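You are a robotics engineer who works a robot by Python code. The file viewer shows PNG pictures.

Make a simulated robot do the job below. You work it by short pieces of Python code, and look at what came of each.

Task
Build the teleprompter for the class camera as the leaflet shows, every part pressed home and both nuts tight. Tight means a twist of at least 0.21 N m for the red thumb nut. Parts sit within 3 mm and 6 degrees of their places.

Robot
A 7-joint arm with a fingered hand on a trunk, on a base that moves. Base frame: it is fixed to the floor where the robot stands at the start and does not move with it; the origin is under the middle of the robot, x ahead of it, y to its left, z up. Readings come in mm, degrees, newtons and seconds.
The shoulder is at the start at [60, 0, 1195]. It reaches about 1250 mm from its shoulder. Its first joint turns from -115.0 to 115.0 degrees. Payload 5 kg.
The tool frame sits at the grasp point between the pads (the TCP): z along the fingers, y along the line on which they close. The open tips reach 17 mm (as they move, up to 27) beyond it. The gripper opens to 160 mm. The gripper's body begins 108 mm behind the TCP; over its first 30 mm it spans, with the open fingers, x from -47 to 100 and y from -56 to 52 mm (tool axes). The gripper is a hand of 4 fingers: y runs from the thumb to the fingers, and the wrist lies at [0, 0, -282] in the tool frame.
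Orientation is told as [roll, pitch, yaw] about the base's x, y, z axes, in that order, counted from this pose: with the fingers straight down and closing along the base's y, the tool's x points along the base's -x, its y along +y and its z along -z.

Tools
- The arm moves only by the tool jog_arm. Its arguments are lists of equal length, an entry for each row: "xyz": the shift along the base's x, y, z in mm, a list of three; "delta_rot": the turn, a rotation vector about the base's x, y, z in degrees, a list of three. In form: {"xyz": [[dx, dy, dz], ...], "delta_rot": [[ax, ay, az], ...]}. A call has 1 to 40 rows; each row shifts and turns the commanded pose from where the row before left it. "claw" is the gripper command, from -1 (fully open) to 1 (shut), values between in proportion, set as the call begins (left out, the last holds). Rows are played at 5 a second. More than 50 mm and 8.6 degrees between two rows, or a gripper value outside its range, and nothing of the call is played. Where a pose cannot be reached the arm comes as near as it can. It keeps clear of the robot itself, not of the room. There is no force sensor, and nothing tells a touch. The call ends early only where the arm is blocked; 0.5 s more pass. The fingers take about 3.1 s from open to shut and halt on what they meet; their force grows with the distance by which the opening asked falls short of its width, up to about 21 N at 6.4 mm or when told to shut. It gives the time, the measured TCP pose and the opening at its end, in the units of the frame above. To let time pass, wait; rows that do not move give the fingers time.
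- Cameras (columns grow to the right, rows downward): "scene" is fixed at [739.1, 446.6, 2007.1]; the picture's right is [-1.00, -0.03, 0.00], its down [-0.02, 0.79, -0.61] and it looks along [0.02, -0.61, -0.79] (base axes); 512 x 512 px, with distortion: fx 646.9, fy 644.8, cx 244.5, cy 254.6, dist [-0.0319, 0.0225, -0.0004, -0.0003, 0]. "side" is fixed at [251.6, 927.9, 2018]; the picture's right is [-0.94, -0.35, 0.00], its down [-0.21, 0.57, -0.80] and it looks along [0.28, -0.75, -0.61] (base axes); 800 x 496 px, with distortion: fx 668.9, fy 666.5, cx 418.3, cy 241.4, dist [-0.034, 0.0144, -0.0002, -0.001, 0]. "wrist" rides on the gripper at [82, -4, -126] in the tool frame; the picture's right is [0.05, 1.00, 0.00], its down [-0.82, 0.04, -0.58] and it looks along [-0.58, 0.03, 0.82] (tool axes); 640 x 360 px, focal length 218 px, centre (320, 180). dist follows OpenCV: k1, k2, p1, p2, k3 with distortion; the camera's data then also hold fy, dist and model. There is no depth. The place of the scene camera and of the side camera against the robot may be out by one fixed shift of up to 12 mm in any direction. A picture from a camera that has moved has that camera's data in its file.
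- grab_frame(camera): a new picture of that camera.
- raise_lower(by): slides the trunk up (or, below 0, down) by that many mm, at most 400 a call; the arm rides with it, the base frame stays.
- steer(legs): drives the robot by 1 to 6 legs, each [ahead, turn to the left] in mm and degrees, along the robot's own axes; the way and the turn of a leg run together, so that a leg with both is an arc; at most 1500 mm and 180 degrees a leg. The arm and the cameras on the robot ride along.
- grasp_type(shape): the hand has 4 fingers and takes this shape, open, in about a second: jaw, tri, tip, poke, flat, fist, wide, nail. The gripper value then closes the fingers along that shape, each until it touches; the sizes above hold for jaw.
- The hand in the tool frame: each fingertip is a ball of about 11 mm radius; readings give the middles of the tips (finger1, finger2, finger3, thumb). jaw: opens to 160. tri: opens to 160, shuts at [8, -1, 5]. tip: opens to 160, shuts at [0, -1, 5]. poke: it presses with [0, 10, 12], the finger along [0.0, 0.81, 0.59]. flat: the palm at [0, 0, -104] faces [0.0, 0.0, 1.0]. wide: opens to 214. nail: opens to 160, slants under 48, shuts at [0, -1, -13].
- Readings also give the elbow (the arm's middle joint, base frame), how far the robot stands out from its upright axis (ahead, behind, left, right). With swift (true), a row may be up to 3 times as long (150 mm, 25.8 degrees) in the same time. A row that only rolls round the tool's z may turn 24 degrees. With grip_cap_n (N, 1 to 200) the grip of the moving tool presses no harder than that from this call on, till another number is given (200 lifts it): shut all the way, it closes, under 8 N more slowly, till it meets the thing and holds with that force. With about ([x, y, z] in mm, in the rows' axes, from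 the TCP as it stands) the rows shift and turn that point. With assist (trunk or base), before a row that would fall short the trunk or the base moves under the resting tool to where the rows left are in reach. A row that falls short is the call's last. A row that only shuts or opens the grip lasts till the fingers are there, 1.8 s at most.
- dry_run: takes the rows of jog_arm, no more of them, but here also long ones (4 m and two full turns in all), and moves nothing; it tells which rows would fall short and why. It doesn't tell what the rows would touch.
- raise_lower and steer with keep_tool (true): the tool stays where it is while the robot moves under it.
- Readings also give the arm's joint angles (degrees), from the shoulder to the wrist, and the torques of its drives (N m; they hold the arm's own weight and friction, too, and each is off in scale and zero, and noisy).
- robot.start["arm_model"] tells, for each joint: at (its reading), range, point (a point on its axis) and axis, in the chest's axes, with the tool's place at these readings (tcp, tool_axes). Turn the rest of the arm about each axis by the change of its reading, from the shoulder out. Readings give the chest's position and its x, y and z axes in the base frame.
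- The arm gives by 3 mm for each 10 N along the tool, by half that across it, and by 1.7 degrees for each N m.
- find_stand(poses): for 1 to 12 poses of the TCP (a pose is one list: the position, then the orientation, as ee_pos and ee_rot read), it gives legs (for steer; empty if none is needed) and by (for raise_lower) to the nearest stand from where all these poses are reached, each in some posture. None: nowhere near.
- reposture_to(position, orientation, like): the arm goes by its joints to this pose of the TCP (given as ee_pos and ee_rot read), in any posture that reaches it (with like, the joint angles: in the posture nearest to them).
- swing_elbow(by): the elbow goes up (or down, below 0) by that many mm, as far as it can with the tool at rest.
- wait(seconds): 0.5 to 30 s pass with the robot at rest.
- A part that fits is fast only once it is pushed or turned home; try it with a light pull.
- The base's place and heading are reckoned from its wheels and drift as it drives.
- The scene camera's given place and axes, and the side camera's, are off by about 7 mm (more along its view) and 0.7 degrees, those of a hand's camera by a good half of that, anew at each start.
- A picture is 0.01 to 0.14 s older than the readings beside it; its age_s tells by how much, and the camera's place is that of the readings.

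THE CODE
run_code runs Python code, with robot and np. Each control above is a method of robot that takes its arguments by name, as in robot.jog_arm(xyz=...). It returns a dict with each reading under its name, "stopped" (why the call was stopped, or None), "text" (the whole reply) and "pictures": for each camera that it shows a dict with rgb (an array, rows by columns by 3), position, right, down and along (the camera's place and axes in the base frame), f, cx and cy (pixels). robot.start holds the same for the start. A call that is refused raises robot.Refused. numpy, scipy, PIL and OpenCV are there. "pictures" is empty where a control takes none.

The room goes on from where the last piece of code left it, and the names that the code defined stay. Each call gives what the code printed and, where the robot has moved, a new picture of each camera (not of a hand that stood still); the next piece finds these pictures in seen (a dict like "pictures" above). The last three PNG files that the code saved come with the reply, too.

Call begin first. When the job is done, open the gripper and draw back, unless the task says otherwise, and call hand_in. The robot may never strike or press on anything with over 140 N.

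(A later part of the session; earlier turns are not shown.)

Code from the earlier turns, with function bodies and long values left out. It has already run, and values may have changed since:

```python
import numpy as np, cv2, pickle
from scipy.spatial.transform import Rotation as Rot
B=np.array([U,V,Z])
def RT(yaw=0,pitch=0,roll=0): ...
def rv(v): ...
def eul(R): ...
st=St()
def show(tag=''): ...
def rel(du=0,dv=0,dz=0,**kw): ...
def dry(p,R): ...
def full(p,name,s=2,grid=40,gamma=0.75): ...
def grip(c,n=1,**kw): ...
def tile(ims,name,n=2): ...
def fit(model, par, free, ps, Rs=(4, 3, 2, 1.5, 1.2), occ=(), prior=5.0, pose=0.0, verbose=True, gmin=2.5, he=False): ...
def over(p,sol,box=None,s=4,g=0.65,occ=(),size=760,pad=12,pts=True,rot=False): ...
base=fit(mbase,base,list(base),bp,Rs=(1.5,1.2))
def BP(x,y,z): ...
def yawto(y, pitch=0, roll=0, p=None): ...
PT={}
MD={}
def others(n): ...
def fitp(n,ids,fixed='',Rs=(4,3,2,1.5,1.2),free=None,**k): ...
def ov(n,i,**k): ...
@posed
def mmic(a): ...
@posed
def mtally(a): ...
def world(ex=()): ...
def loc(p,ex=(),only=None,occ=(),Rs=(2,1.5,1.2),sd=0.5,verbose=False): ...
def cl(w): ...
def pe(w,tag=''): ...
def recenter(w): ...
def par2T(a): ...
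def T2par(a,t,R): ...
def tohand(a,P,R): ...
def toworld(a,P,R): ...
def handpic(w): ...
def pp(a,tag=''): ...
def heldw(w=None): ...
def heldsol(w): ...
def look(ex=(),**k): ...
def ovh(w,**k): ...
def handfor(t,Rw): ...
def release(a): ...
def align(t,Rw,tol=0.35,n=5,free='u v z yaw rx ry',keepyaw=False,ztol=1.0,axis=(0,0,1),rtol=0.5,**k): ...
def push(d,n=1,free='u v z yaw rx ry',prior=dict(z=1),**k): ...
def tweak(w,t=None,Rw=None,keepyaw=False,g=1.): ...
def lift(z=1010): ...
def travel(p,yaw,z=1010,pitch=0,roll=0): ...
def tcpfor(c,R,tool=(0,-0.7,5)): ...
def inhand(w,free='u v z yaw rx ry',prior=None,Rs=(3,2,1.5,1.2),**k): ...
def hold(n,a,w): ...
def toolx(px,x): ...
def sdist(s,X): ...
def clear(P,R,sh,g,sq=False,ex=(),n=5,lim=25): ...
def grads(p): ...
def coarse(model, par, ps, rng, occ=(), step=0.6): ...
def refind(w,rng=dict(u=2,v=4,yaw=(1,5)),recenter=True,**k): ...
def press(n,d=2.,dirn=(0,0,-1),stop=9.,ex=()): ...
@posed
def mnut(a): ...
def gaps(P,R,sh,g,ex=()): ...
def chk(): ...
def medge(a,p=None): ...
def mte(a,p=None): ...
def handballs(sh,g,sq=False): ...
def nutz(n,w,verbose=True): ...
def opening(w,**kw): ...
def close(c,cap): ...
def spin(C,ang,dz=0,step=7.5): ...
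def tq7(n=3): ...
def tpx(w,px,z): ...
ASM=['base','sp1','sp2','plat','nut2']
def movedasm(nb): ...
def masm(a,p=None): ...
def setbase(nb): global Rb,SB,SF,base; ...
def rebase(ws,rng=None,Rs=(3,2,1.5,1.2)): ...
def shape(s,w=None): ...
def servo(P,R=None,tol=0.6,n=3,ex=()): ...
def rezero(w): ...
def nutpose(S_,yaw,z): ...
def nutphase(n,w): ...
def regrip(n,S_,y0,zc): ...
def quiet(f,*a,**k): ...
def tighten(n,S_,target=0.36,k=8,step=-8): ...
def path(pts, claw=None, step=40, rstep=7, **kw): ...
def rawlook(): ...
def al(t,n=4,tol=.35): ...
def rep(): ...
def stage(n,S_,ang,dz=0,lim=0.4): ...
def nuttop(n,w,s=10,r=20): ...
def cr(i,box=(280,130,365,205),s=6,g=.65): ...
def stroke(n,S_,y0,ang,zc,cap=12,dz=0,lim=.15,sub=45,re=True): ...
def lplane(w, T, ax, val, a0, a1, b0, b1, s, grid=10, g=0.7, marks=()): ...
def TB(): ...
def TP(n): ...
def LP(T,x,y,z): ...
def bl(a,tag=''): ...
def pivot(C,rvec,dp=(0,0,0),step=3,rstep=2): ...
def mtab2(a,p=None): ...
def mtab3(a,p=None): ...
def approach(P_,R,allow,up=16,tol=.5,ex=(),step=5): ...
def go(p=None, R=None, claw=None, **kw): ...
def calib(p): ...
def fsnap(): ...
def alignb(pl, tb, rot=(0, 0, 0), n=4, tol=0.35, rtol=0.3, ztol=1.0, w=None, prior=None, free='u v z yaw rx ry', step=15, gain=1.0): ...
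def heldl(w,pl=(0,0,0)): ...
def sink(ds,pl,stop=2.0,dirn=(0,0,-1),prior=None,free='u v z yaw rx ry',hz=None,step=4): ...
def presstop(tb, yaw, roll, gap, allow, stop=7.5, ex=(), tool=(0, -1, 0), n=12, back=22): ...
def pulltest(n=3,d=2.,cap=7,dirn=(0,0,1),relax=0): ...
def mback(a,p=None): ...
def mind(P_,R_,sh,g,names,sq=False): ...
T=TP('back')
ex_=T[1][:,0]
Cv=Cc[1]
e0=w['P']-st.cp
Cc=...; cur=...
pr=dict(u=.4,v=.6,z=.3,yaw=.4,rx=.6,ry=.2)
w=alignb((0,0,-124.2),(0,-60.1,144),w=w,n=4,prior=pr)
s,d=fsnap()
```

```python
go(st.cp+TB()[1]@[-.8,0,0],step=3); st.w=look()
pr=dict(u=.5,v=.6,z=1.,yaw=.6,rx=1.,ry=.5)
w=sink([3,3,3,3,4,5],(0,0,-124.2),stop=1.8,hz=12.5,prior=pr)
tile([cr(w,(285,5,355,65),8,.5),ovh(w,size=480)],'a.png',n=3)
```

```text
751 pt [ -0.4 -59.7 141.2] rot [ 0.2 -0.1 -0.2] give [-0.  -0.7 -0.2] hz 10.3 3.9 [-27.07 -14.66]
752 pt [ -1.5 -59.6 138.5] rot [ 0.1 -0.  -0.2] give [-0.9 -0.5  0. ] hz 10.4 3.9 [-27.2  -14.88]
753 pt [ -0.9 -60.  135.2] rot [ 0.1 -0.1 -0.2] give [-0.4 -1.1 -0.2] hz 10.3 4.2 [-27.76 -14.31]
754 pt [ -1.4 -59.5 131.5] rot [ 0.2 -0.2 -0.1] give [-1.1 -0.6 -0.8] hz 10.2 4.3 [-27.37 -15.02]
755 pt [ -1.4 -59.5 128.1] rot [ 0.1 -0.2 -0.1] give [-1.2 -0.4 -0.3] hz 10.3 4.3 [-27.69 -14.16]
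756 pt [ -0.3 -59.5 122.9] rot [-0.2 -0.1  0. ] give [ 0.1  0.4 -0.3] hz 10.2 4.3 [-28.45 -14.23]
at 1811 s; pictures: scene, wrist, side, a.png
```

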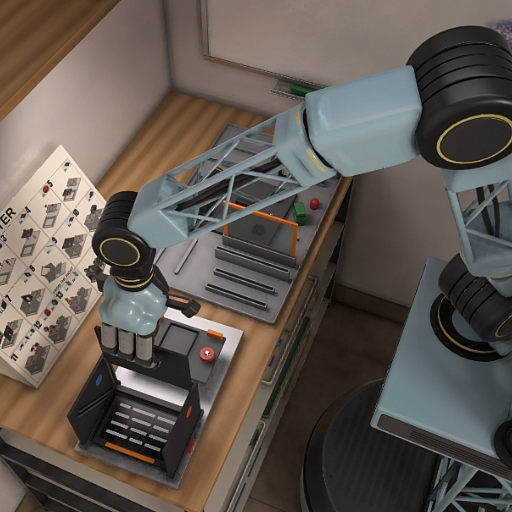

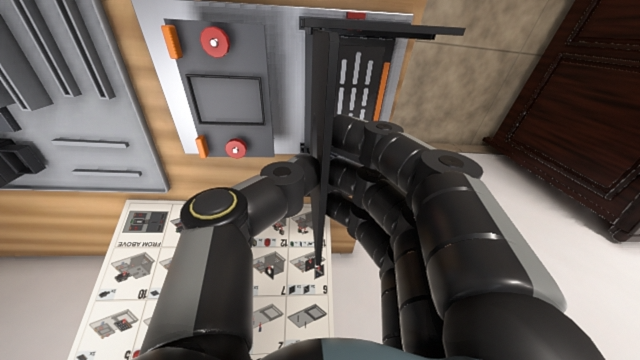

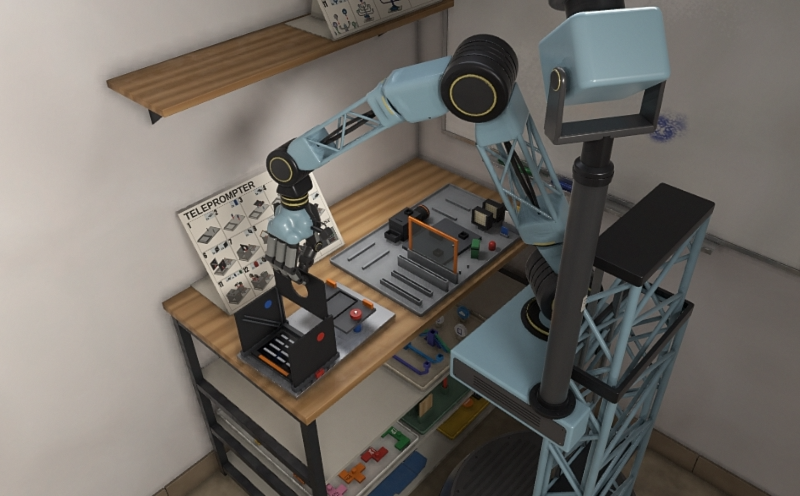

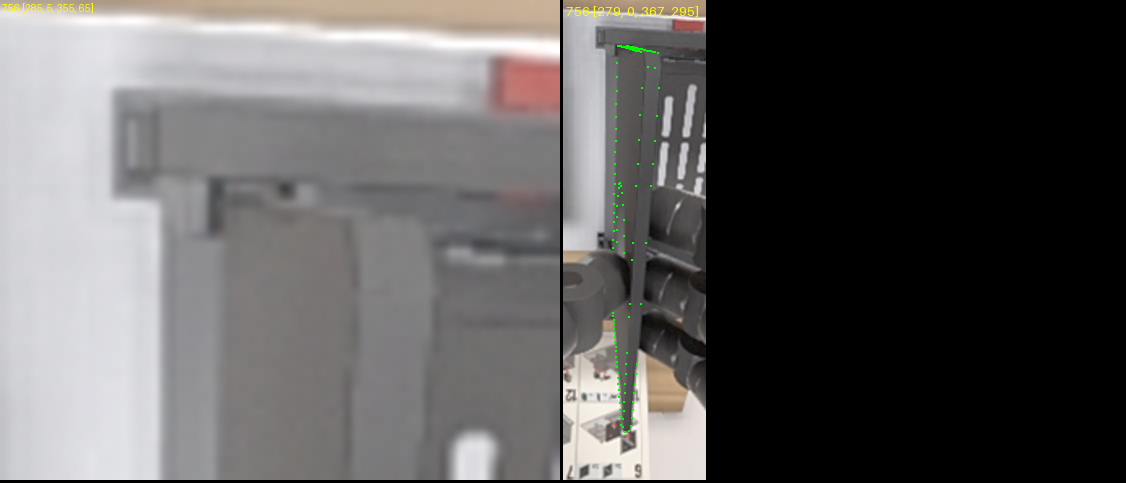

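```python
def feed(pl,line,ds,dirn=(0,0,-1),stop=2.2,prior=None,hz=None,k=.6,rot=(0,0,0),kr=.5,step=5,free='u v z yaw rx ry'):
    # slide the held part along base-local dirn, steering its point pl onto the line through base-local point `line`
    Tb=TB(); dl=np.array(dirn,float); dl/=np.linalg.norm(dl); dw=Tb[1]@dl; w=st.w; e0=w['P']-st.cp
    for dd in ds:
        l,r=heldl(w,pl); e=np.array(line,float)-l; e-=dl*(e@dl); er=Rot.from_matrix(rv(rot)@rv(r).T).as_rotvec(degrees=True)
        e=np.clip(e*k,-1,1); dR=rv(Tb[1]@np.clip(er*kr,-.4,.4)); c=BP(*l); Pn=c+dR@(w['P']-c)+Tb[1]@e+dw*dd
        go(st.cp+Pn-w['P'],dR@st.cR,step=step); w=look(); inhand(w,free=free,prior=prior,verbose=False); l,r=heldl(w,pl); g=Tb[1].T@(w['P']-st.cp-e0)
        print(w['id'],'pt',l.round(1),'rot',r.round(1),'give',g.round(1),'hz %.1f'%st.h['z'],st.gap,st.tq[[1,3]])
        if -g@dl>stop or (hz is not None and st.h['z']>hz): break
    st.w=w; st.e0=e0; return w
st.w=w
w=feed((0,0,-124.2),(-.4,-60,0),[10,12,12,12,12,12,12,12,8,4,2],prior=pr,hz=12.5)
```

```text
757 pt [ -0.2 -59.8 112.8] rot [ 0.5 -0.1 -0.1] give [ 0.  -1.3 -0.3] hz 10.3 4.3 [-28.61 -13.96]
758 pt [ -1.6 -59.7 101.5] rot [ 0.7  0.1 -0.2] give [-0.5 -1.8  0.3] hz 10.5 4.3 [-27.95 -13.76]
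759 pt [ -0.7 -59.9  89.6] rot [0.2 0.2 0.1] give [ 0.1 -1.5  0.3] hz 10.6 4.3 [-29.39 -13.76]
760 pt [ -0.7 -60.   76.5] rot [-0.   0.4  0.1] give [-0.  -1.4  0.1] hz 9.6 3.8 [-29.6  -13.93]
761 pt [ -0.9 -59.9  63.9] rot [-0.2  0.2  0. ] give [-0.5 -1.1 -0.5] hz 9.7 3.8 [-30.02 -13.45]
762 pt [  0.1 -59.8  51.9] rot [ 0.3 -0.3 -0.3] give [-0.4 -1.7 -0.4] hz 9.6 2.9 [-29.58 -13.  ]
763 pt [  0.1 -60.1  41.3] rot [-0.2 -0.  -0.4] give [ 0.2 -1.4  0.8] hz 9.7 2.9 [-30.73 -13.15]
764 pt [ -0.6 -60.2  28.5] rot [-0.1 -0.1 -0.4] give [-0.3 -1.3 -0.5] hz 10.3 2.9 [-31.03 -12.17]
765 pt [ -1.1 -60.1  20.5] rot [ 0.1  0.1 -0.1] give [-0.3 -1.5 -0.7] hz 10.5 2.9 [-31.59 -12.3 ]
766 pt [ -1.2 -59.9  16.7] rot [-0.2  0.2 -0.1] give [-0.7 -1.  -0.5] hz 10.5 2.8 [-31.03 -11.57]
767 pt [ -0.1 -59.9  16. ] rot [ 0.2 -0.2 -0.1] give [-1.  -1.5  1.1] hz 10.2 2.8 [-28.05 -10.96]
at 1827 s; pictures: scene, wrist, side
```

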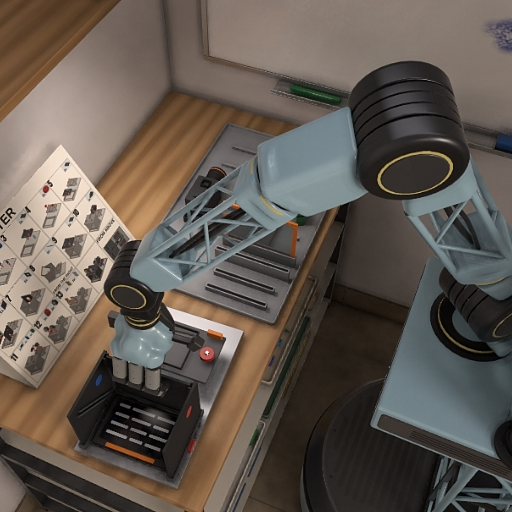

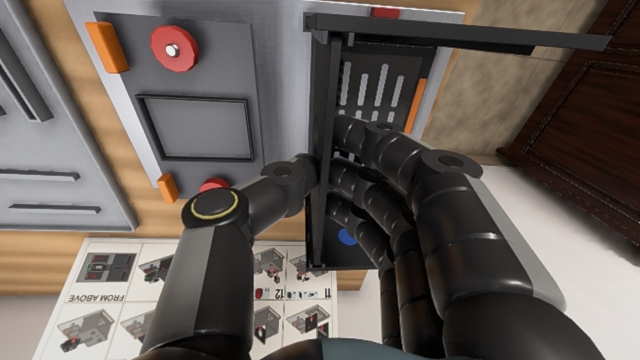

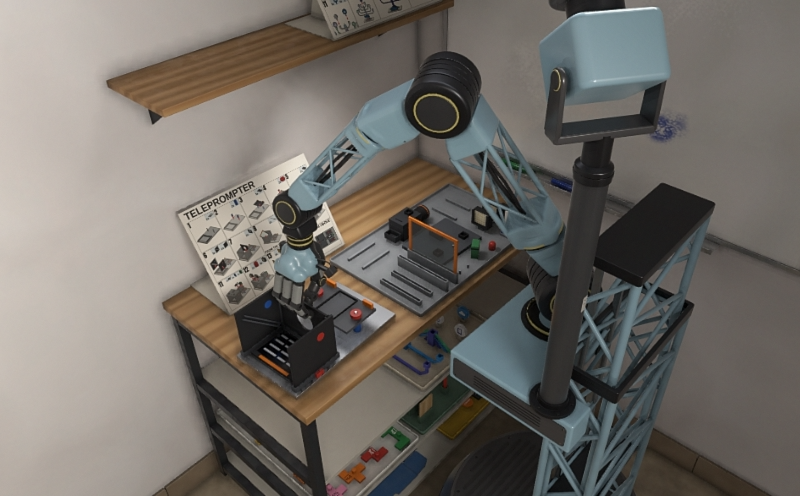

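```python
pr=dict(u=.5,v=.6,z=2.,yaw=.6,rx=1.,ry=.5)
w=sink([1.5,1.5,1.5,1.5,1.5],(0,0,-124.2),stop=4.6,hz=16,prior=pr)
ws=pulltest(4,2,relax=5)
tile([cr(x,(295,235,345,290),5,.5) for x in ws],'a.png',n=5)
```

```text
768 pt [ -0.3 -60.   16.4] rot [ 0.1 -0.1 -0.1] give [0.  0.  1.7] hz 10.4 2.9 [-26.67  -9.46]
769 pt [ -0.8 -60.1  16.7] rot [ 0.   0.2 -0.1] give [0.7 0.1 3.1] hz 10.8 2.9 [-26.32  -9.91]
770 pt [ -0.6 -60.1  16.8] rot [-0.   0.1 -0.1] give [0.7 0.2 4.3] hz 11.2 3.1 [-24.14  -8.27]
771 pt [ -0.9 -60.1  16.8] rot [-0.2  0.2 -0.1] give [0.7 0.4 5.4] hz 11.6 3.7 [-23.01  -7.78]
pull hz 10.2 4.3
773 give [-0.1 -0.5 -1.6] hand z 9.6 [ -1.4 -60.2 139.6] 3.2 [-29.33 -11.48]
774 give [-0.2 -0.1 -2.2] hand z 9.6 [ -1.4 -59.8 141. ] 3.2 [-30.79 -12.47]
775 give [ 0.2 -0.3 -2.2] hand z 12.5 [ -1.1 -60.6 145.8] 3.1 [-30.52 -11.82]
776 give [ 0.2  0.2 -2.2] hand z 10.6 [ -1.  -59.7 146. ] 3.1 [-31.09 -12.39]
at 1837 s; pictures: scene, wrist, side, a.png
```

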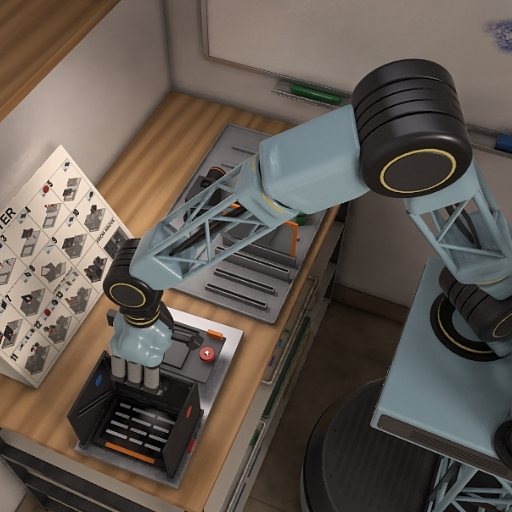

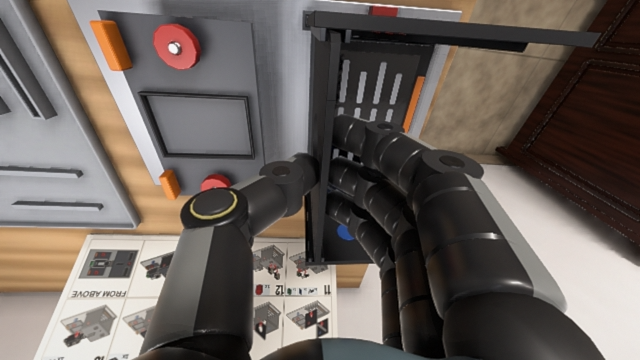

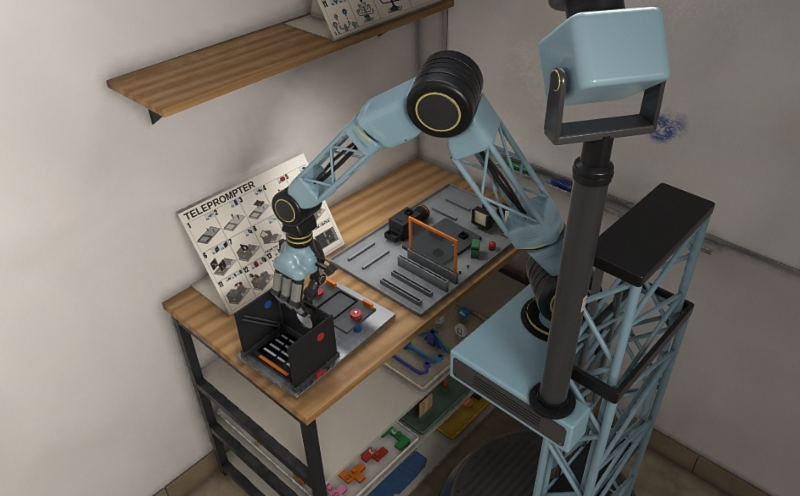

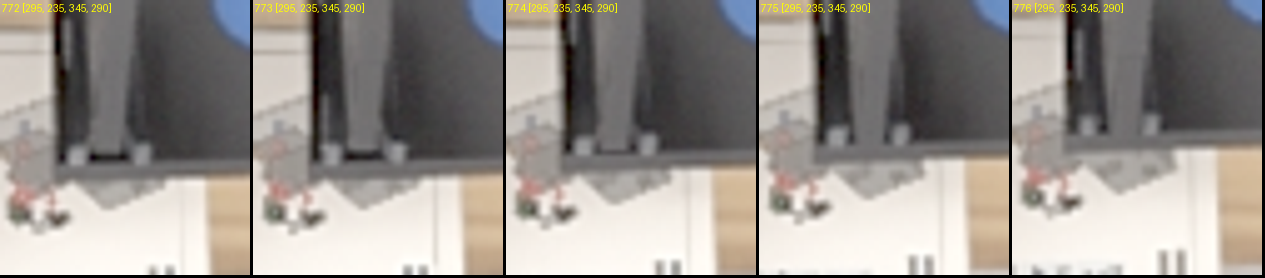

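```python
grip(1,grip_cap_n=200); st.w=look(); st.h=dict(st.h,z=10.3,ry=.3); st.h0=dict(st.h)
w=sink([3,3,2],(0,0,-124.2),stop=2.,hz=16,prior=pr)
a=heldw(w); opening(24,grip_cap_n=200); release(a); st.allow={'back'}; rel(dz=32,step=8); st.allow=set()
lift(990); opening(150)
yawto(base['yaw']-90,0,0,BP(0,-60,175)); k1=look(['back'])
yawto(base['yaw']-180,0,0,BP(0,-110,190)); yawto(base['yaw']-235,0,0,BP(20,-150,150)); k2=look(['back']); show()
fitp('back',[k1['id'],k2['id']],free='u v z yaw rx ry'); bl(PT['back'])
full(k2,'a.png')
tile([lplane(k2,TB(),1,-62.5,-100,100,0,150,4,10),lplane(k1,TB(),1,-57.7,-100,100,0,150,4,10)],'b.png')
```

```text
778 pt [  0.3 -60.7  21.3] rot [-0.6 -0.6 -0.1] give [-0.   0.3  0.5] hz 12.7 3.5 [-31.06 -12.23]
779 pt [  0.6 -60.8  17.6] rot [-0.5 -0.8 -0.2] give [-0.8 -0.   1.1] hz 11.4 3.5 [-31.14 -12.18]
780 pt [  0.5 -60.7  17.5] rot [-0.4 -0.8 -0.1] give [-0.4 -0.2  2.3] hz 12.0 3.6 [-29.02 -11.1 ]
 p [919.36 162.53 948.3 ] ypr [128.8  -0.4  -0.2] err [1.22 1.84 3.76] gap 149.4 q [-74.6  49.7 -74.7 113.4  55.4  64.  115.6] tq [ -1.73 -30.21 -12.96  -9.36  -0.58   0.56  -0.31]
back fit n=190 med|e|=0.16 in=0.73: u 893.13(0.29), v 248.56(0.08), z 933.70(0.09), yaw 3.44(0.10), rx -0.17(0.09), ry 0.06(0.13)
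 local [  0.38 -60.78 139.16] rot [-0.17  0.07 -0.05]
at 1856 s; pictures: scene, wrist, side, a.png, b.png
```

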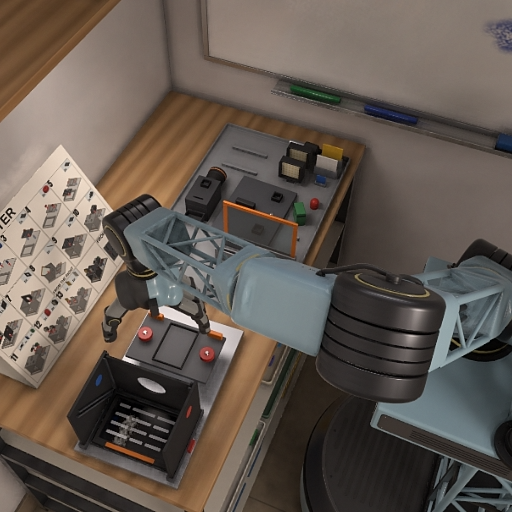

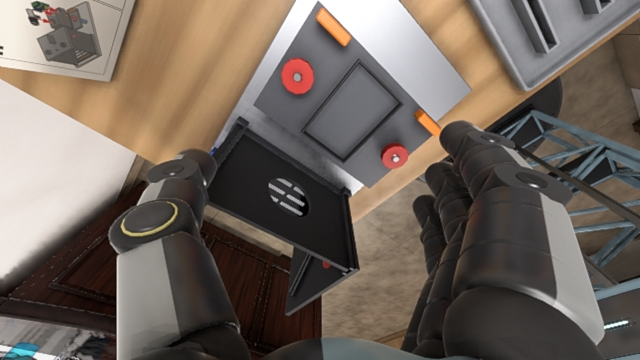

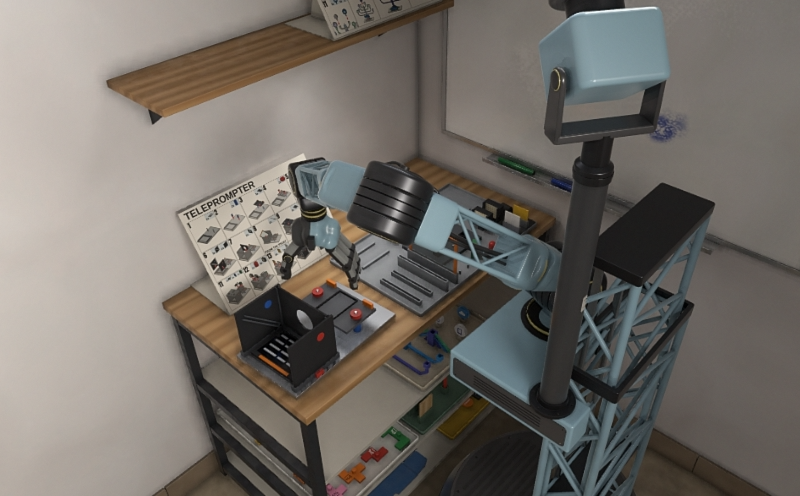

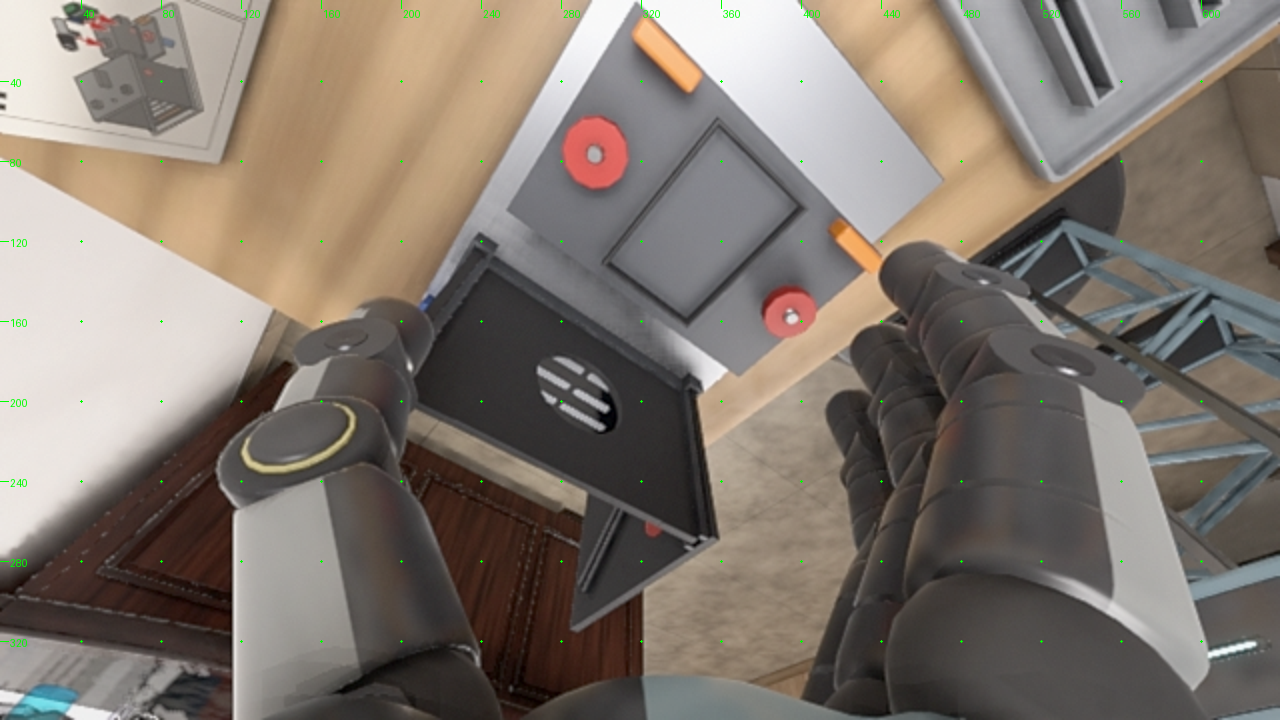

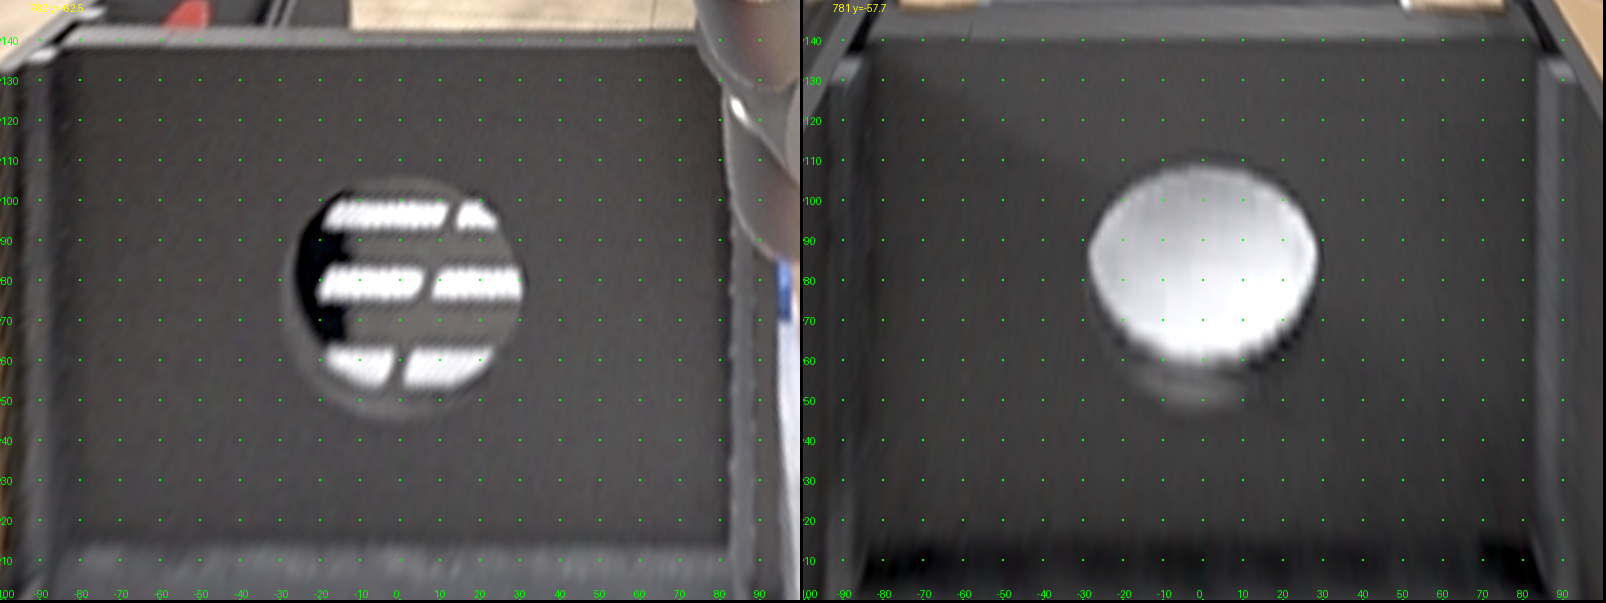

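```python
ASM.append('back'); PT['back']['h']=125.3
go(st.cp+[0,0,50]); opening(50); yawto(base['yaw']-90,0,1.5,BP(0,-60,190))
quiet(presstop,(0,-60.3,139.3),-90,1.5,50,['back'],stop=11.,n=14)
w=look(['back']); fitp('back',[w['id']],free='v z'); bl(PT['back'])
def pullcheck(n,cl_,yaw,roll,gap,cap=7,steps=4,up=32,sh=None,allow=(),d=2):
    T=TP(n); R=RT(base['yaw']+yaw,0,roll); opening(gap,grip_cap_n=200); P_=tcpfor(LP(T,*cl_),R); yawto(base['yaw']+yaw,0,roll,P_+[0,0,up+8])
    w=quiet(approach,P_,R,[n]+list(allow),up=up,ex=[n]); close(0,cap); w=look([n]); e0=w['P']-st.cp; ws=[w]; P0=w['P'].copy()
    for i in range(steps):
        go(st.cp+[0,0,d],step=3); w=look([n]); ws.append(w); print(w['id'],'hand rose %.1f'%(w['P']-P0)[2],'give',(w['P']-st.cp-e0).round(1),st.gap,st.tq[[1,3]])
    return ws
ws=pullcheck('back',(-6,0,-16),0,5,16)
tile([cr(x,(295,235,345,290),5,.5) for x in ws],'a.png',n=5)
```

```text
787 P [894.41 249.07 954.23] give 0.5 tips [ 1.  35.8  5.3] [  0.1 -38.4   4.6] tq [-29.37 -12.01]
788 P [893.86 248.54 954.13] give 2.1 tips [ 1.  35.8  5.3] [ -0.4 -37.2   4.1] tq [-26.91 -10.29]
789 P [894.04 248.69 953.98] give 3.7 tips [ 1.  35.8  5.3] [ -0.4 -37.2   4.1] tq [-25.96 -10.31]
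790 P [894.19 248.9  954.03] give 5.5 tips [ 1.  35.8  5.3] [ -0.2 -37.6   3.4] tq [-23.62  -8.33]
791 P [894.35 248.98 953.72] give 6.8 tips [ 1.  35.8  5.3] [ -0.2 -37.6   3.4] tq [-22.79  -7.97]
792 P [894.38 248.87 953.49] give 8.3 tips [ 1.  35.8  5.3] [  0.  -37.4   3.6] tq [-21.6   -7.15]
793 P [894.16 248.58 953.25] give 9.8 tips [ 1.  35.8  5.3] [  0.  -36.6   3.7] tq [-19.82  -5.2 ]
794 P [894.29 248.56 953.22] give 11.4 tips [ 1.  35.8  5.3] [  0.  -36.6   3.7] tq [-18.71  -4.7 ]
back fit n=77 med|e|=0.16 in=0.87: v 249.56(0.28), z 935.49(0.56)
 local [  0.44 -59.78 140.95] rot [-0.17  0.07 -0.05]
 799 P [887.85 249.56 925.54] ypr [ 3.48 -0.18  5.03] P-cp [1.96 2.14 3.29] read-P [-0.14 -0.69  0.66] gap 15.2
miss [-0.74 -0.14 -1.  ]
801 hand rose 1.1 give [ 0.1  0.3 -0.9] 1.4 [-30.96 -12.34]
802 hand rose 3.6 give [ 0.3  0.7 -0.4] 1.4 [-31.31 -11.89]
803 hand rose 6.3 give [-0.   0.1  0.3] 1.2 [-31.61 -12.49]
804 hand rose 7.7 give [ 0.4 -0.  -0.3] 1.2 [-30.71 -11.76]
at 1896 s; pictures: scene, wrist, side, a.png
```

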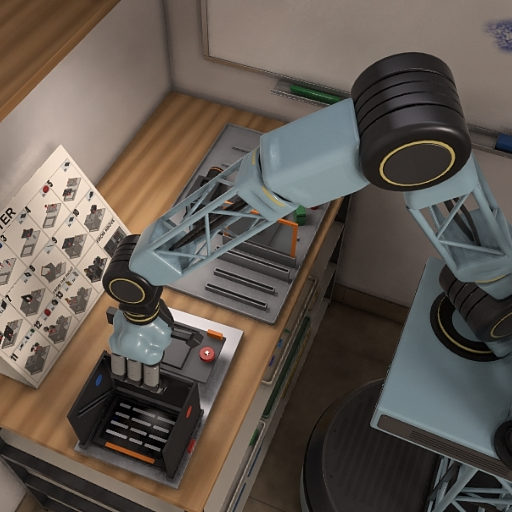

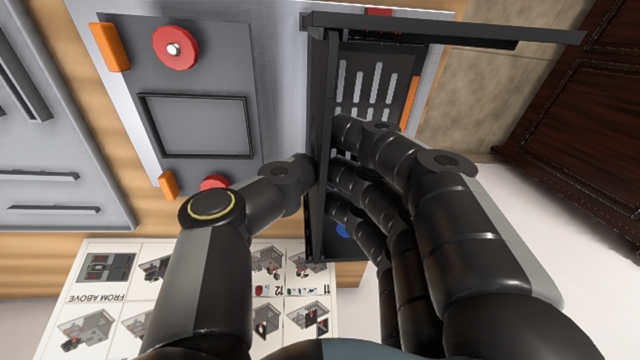

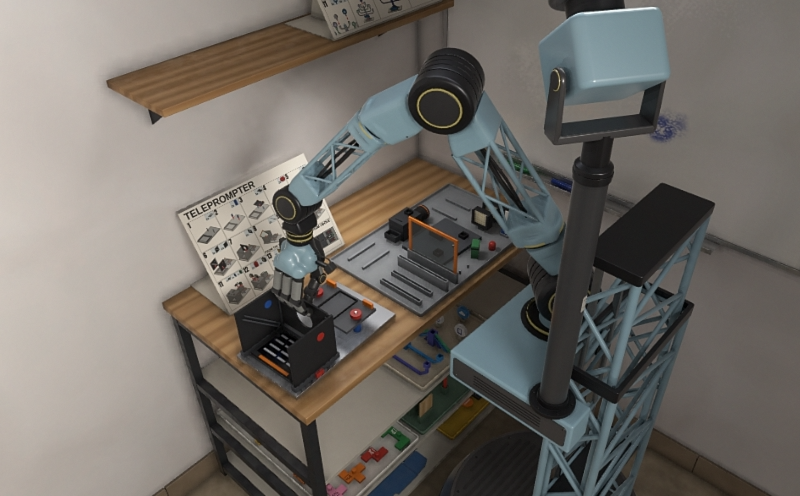

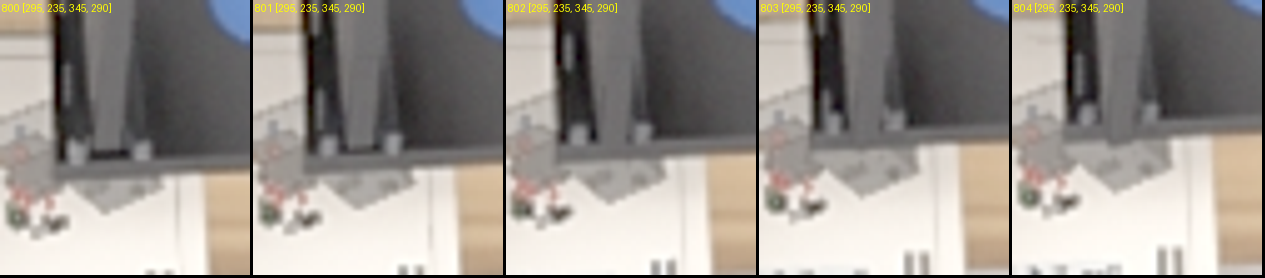

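```python
grip(1,grip_cap_n=200); st.w=look(['back']); w=press(7,2.,stop=3.5,ex=['back'])
opening(24,grip_cap_n=200); st.allow={'back'}; rel(dz=36,step=8); st.allow=set()
quiet(presstop,(0,-60.2,139.6),-90,1.5,50,['back'],stop=7.,n=14,ex=['back'])
c=BP(0,-60.2,139.6); PT['back'].update(u=c[0],v=c[1],z=c[2],rx=0,ry=0,yaw=base['yaw'])
```

```text
806 P [887.81 249.58 931.47] give 0.6 tips [-0.4  9.   5.8] [  0.3 -12.7   2.7] tq [-31.53 -12.82]
807 P [887.87 249.43 929.95] give 1.1 tips [-0.4  9.   5.8] [  0.3 -12.7   2.7] tq [-30.63 -11.96]
808 P [888.08 249.52 927.55] give 0.7 tips [-0.4  9.   5.8] [  0.3 -12.7   2.7] tq [-31.15 -12.22]
809 P [888.15 249.73 925.25] give 0.4 tips [-0.4  9.   5.8] [  0.3 -12.7   2.7] tq [-30.89 -12.23]
810 P [888.2  249.97 924.68] give 1.8 tips [-0.4  9.   5.8] [  0.3 -12.7   2.7] tq [-29.95 -11.37]
811 P [888.12 250.2  924.05] give 3.2 tips [-0.4  9.   5.8] [  0.3 -12.7   2.7] tq [-26.94  -9.83]
812 P [887.99 250.   923.52] give 4.6 tips [-0.4  9.   5.8] [  0.3 -12.7   2.7] tq [-25.33  -8.04]
817 P [893.03 249.24 954.57] give 0.4 tips [ 0.7 36.5  6.2] [ -0.4 -37.1   4.6] tq [-29.24 -12.2 ]
818 P [892.9  249.43 953.75] give 1.3 tips [ 0.7 36.5  6.2] [ -0.4 -37.1   4.6] tq [-28.22 -12.17]
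819 P [893.31 249.5  954.27] give 3.5 tips [ 0.7 36.5  6.2] [ -0.4 -37.1   4.6] tq [-26.64 -10.03]
820 P [893.61 249.33 953.55] give 4.5 tips [ 0.7 36.5  6.2] [ -0.4 -38.4   3.9] tq [-24.38  -9.57]
821 P [892.95 249.28 953.16] give 5.8 tips [ 0.7 36.5  6.2] [ -0.8 -37.7   3.5] tq [-23.81  -8.37]
822 P [893.16 249.35 953.18] give 7.5 tips [ 0.7 36.5  6.2] [ -0.8 -37.7   3.5] tq [-20.72  -6.85]
at 1921 s; pictures: scene, wrist, side
```

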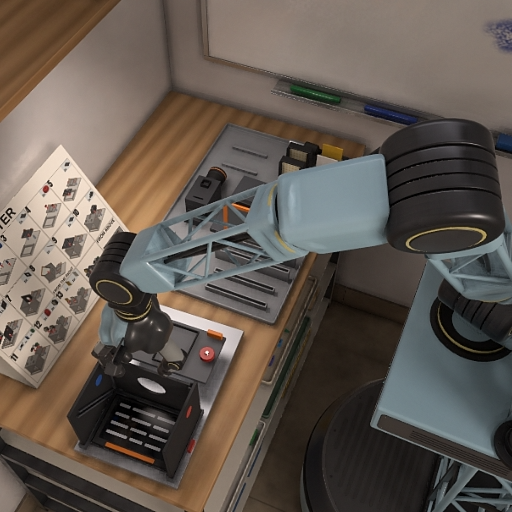

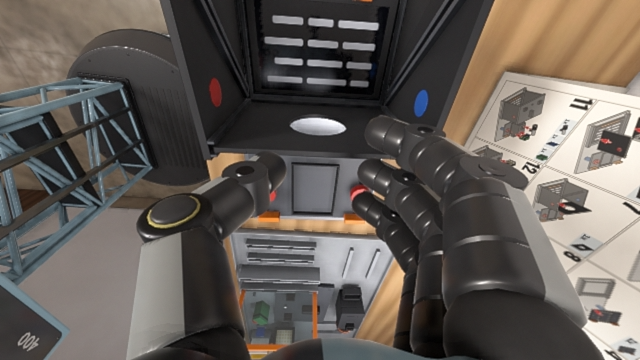

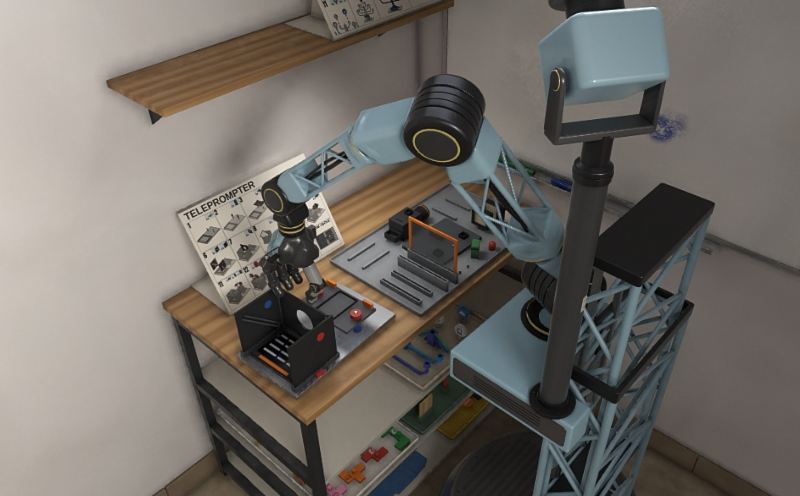

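```python
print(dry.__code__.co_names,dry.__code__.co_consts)
def dryseq(poses):
    xs=[];ws_=[];p=st.cp.copy();R=st.cR.copy()
    for q,Q in poses:
        xs.append(list(B.T@(np.array(q,float)-p))); ws_.append(list(B.T@Rot.from_matrix(Q@R.T).as_rotvec(degrees=True))); p,R=np.array(q,float),Q
    r=robot.dry_run(xyz=xs,delta_rot=ws_); print(r['text'][:700]); return r
dg=np.array([0,1,1])/np.sqrt(2)
def gpose(sb,yaw=0):  # sb: position of glass bottom edge along the groove, 0 at (y=0,z=66)
    c=BP(*(np.array([0,0,66.])+dg*(sb+148.8-16))); R=TB()[1]@rv([-45,0,0])@RT(yaw,0,5); return tcpfor(c,R),R
P1,R1=gpose(85); P2,R2=gpose(-74); print(P1,P2,eul(R1),P1-282*R1[:,2])
r=dryseq([(BP(0,0,320),RT(base['yaw'],0,5)),(BP(0,100,320),RT(base['yaw'],0,-20)),(P1,R1),(P2,R2)])
print({k:v for k,v in r.items() if k not in('text','pictures')})
print(robot.start['arm_model'])
```

```text
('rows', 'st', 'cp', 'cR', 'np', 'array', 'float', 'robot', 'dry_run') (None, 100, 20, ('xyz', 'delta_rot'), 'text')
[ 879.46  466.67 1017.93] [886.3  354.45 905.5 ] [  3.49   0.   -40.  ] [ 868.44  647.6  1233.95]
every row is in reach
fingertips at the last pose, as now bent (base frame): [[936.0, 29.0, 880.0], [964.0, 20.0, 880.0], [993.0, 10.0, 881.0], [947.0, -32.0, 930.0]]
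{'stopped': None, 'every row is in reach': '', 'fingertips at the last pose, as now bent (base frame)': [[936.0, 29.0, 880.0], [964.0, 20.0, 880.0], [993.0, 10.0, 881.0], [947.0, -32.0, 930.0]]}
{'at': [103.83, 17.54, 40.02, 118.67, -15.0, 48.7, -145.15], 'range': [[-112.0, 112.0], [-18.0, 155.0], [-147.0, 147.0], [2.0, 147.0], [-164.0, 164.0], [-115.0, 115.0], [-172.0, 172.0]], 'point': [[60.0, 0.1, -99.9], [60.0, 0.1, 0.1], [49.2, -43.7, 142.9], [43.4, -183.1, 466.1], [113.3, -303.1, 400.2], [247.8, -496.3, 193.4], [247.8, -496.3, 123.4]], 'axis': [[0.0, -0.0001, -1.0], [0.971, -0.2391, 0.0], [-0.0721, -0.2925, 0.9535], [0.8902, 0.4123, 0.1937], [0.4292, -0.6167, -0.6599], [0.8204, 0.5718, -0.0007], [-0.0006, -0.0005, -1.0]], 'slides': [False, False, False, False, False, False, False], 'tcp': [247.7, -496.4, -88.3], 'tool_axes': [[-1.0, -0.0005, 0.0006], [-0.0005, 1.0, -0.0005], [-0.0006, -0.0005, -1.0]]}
at 1921 s; pictures: scene, wrist, side
```

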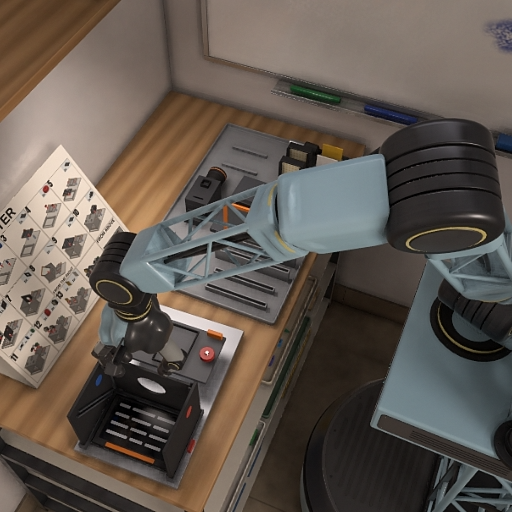

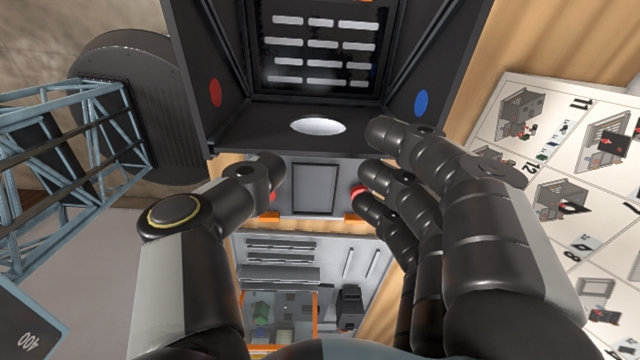

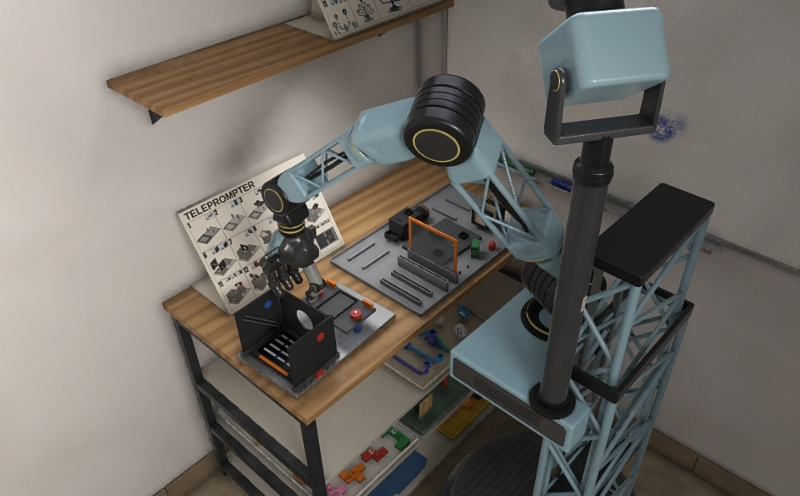

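```python
lift(1010); opening(120); yawto(-90,0,0,[852,-90,1010]); go([852,-130,960]); b1=look(); go([852,-75,925]); b2=look()
go([852,-100,1000]); yawto(0,0,0,[848,-185,985]); b3=look(); go([848,-150,975]); b4=look()
print(MD['glass'](PT['glass']))
fitp('glass',[b['id'] for b in (b1,b2,b3,b4)],free='u v z yaw rx ry w t b')
tile([lplane(b2,TP('glass'),1,2.5,-100,100,-155,15,3.6,10),lplane(b1,TP('glass'),2,0,-100,100,-20,20,3.6,10),ov('glass',b3,size=540),ov('glass',b4,size=540)],'a.png',n=2)
```

```text
[{'k': 'b', 'lo': array([-87.14,  -2.54,  -8.3 ]), 'hi': array([87.14,  2.54,  0.  ]), 'e': 'all', 'R': array([[ 1.  , -0.01,  0.  ],
       [ 0.01,  1.  ,  0.01],
       [-0.  , -0.01,  1.  ]]), 't': array([ 852.59, -184.76,  934.63])}, {'k': 'b', 'lo': array([ -87.14,   -2.54, -148.  ]), 'hi': array([-78.84,   2.54,  -8.3 ]), 'e': 'v', 'R': array([[ 1.  , -0.01,  0.  ],
       [ 0.01,  1.  ,  0.01],
       [-0.  , -0.01,  1.  ]]), 't': array([ 852.59, -184.76,  934.63])}, {'k': 'b', 'lo': array([  78.84,   -2.54, -148.  ]), 'hi': array([87.14,  2.54, -8.3 ]), 'e': 'v', 'R': array([[ 1.  , -0.01,  0.  ],
       [ 0.01,  1.  ,  0.01],
       [-0.  , -0.01,  1.  ]]), 't': array([ 852.59, -184.76,  934.63])}]
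glass fit n=643 med|e|=0.23 in=0.73: u 852.46(0.10), v -184.75(0.05), z 934.62(0.09), yaw 0.65(0.05), rx -0.12(0.11), ry -0.13(0.07), w 87.34(0.10), t 2.39(0.04), b 8.58(0.11)
at 1934 s; pictures: scene, wrist, side, a.png
```

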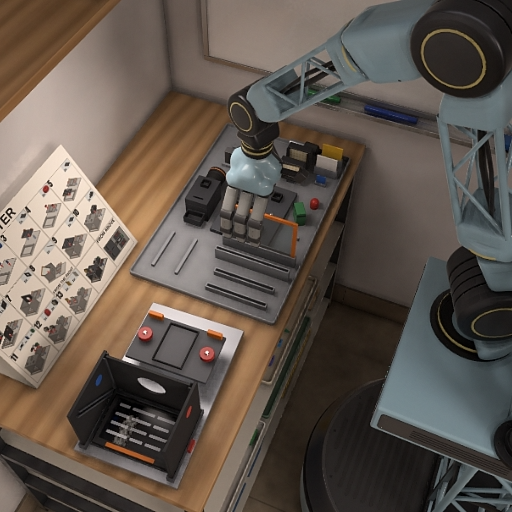

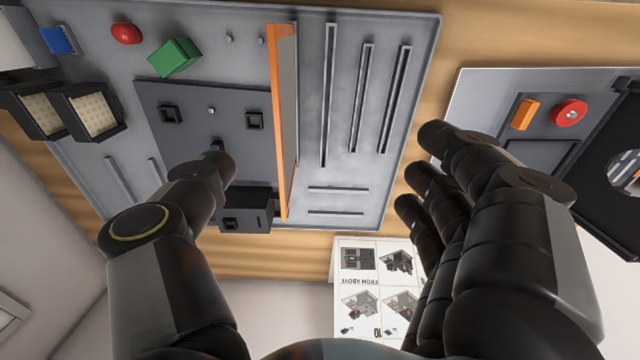

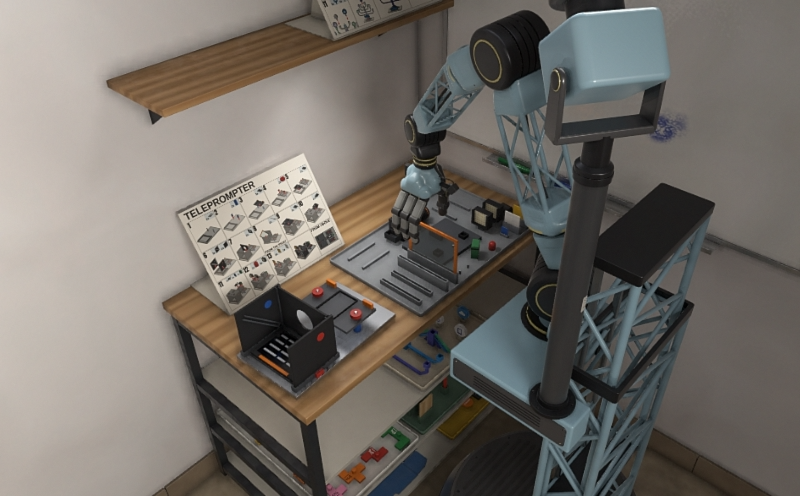

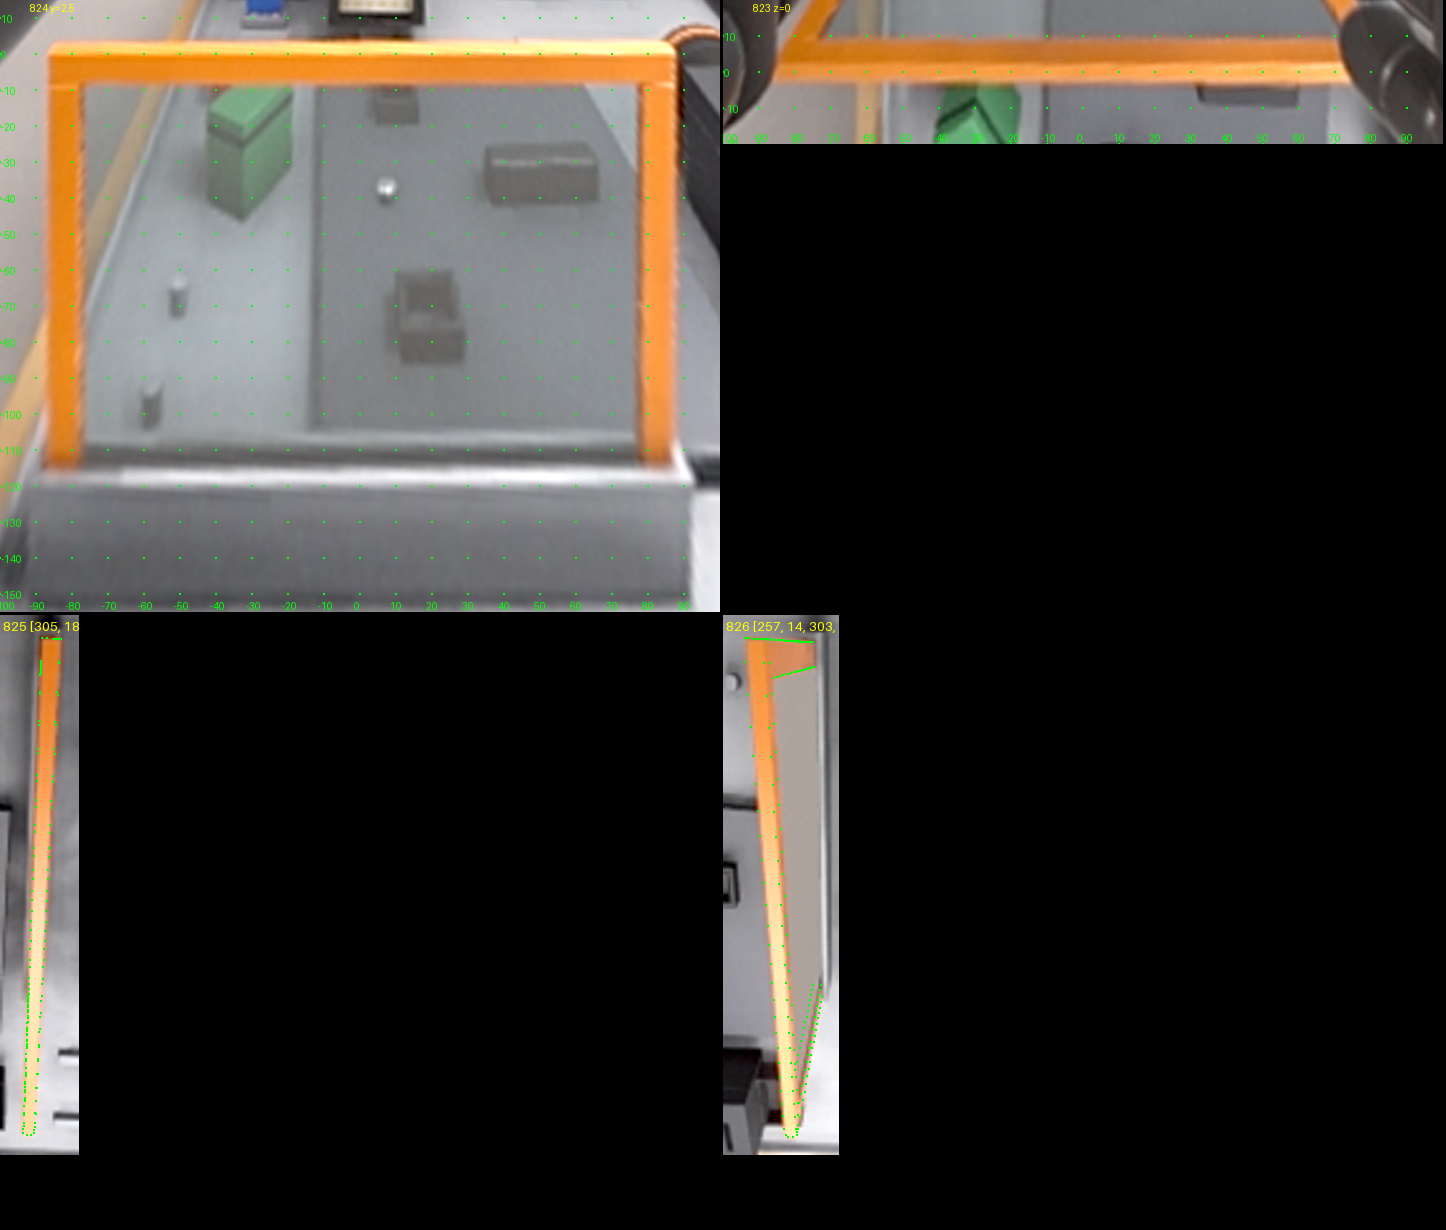

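```python
PT['glass']['h']=148.8; T=TP('glass'); opening(16); R=RT(PT['glass']['yaw'],0,5); P_=tcpfor(LP(T,-4,0,-22),R); yawto(PT['glass']['yaw'],0,5,P_+[0,0,45])
w=approach(P_,R,['glass'],up=36)
close(0,8); close(0,200); w=look(['glass']); print(st.gap,st.tips); fitp('glass',[w['id']],free='u v yaw rx',prior=1.)
hold('glass',PT['glass'],w); e0=w['P']-st.cp
for dz in (10,12,12,10):
    go(st.cp+[0,0,dz],step=4); w=look(); inhand(w,prior=dict(z=2),verbose=False); pp(st.h,str((w['P']-st.cp-e0).round(1))+' %.1f'%st.gap)
tile([ovh(w,size=700),cr(w,(290,5,360,65),9,.6)],'a.png')
```

```text
servo 827 [ -0.78  -3.9  -11.05] [ 0.38  0.19 -0.18]
  servo 828 [ 0.2   0.78 -0.48] [ 0.09 -0.    0.02]
  servo 829 [ 0.24  0.76 -0.55] [ 0.09 -0.    0.02]
 831 P [ 847.95 -185.03  918.55] ypr [ 0.64 -0.03  4.89] P-cp [1.5  1.98 3.06] read-P [-0.11  0.28  0.65] gap 15.1
miss [ 0.55  0.44 -0.9 ]
0.0 [[ 30.    7.9   6.1]
 [ -0.2   7.6   5.8]
 [-29.3   7.4   6. ]
 [  0.4 -11.9   3.2]]
glass fit n=122 med|e|=0.23 in=0.70: u 852.39(0.08), v -185.73(0.07), yaw 0.39(0.06), rx 0.35(0.14)
in hand u 4.44 v 0.67 z 16.33 yaw -0.24 rx -4.60 ry -0.07
[-0.5  1.1  0. ] 0.0 u 4.28 v 0.81 z 16.74 yaw -0.22 rx -5.10 ry -0.38
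[-0.3  1.3 -0.7] 0.0 u 4.33 v 0.81 z 16.47 yaw -0.22 rx -5.12 ry -0.33
[ 0.1  1.1 -0.5] 0.0 u 4.50 v 0.82 z 16.92 yaw -0.10 rx -5.09 ry 0.27
[ 0.3  1.  -0.4] 0.0 u 4.30 v 1.09 z 16.74 yaw 0.02 rx -5.89 ry 0.08
at 1954 s; pictures: scene, wrist, side, a.png
```

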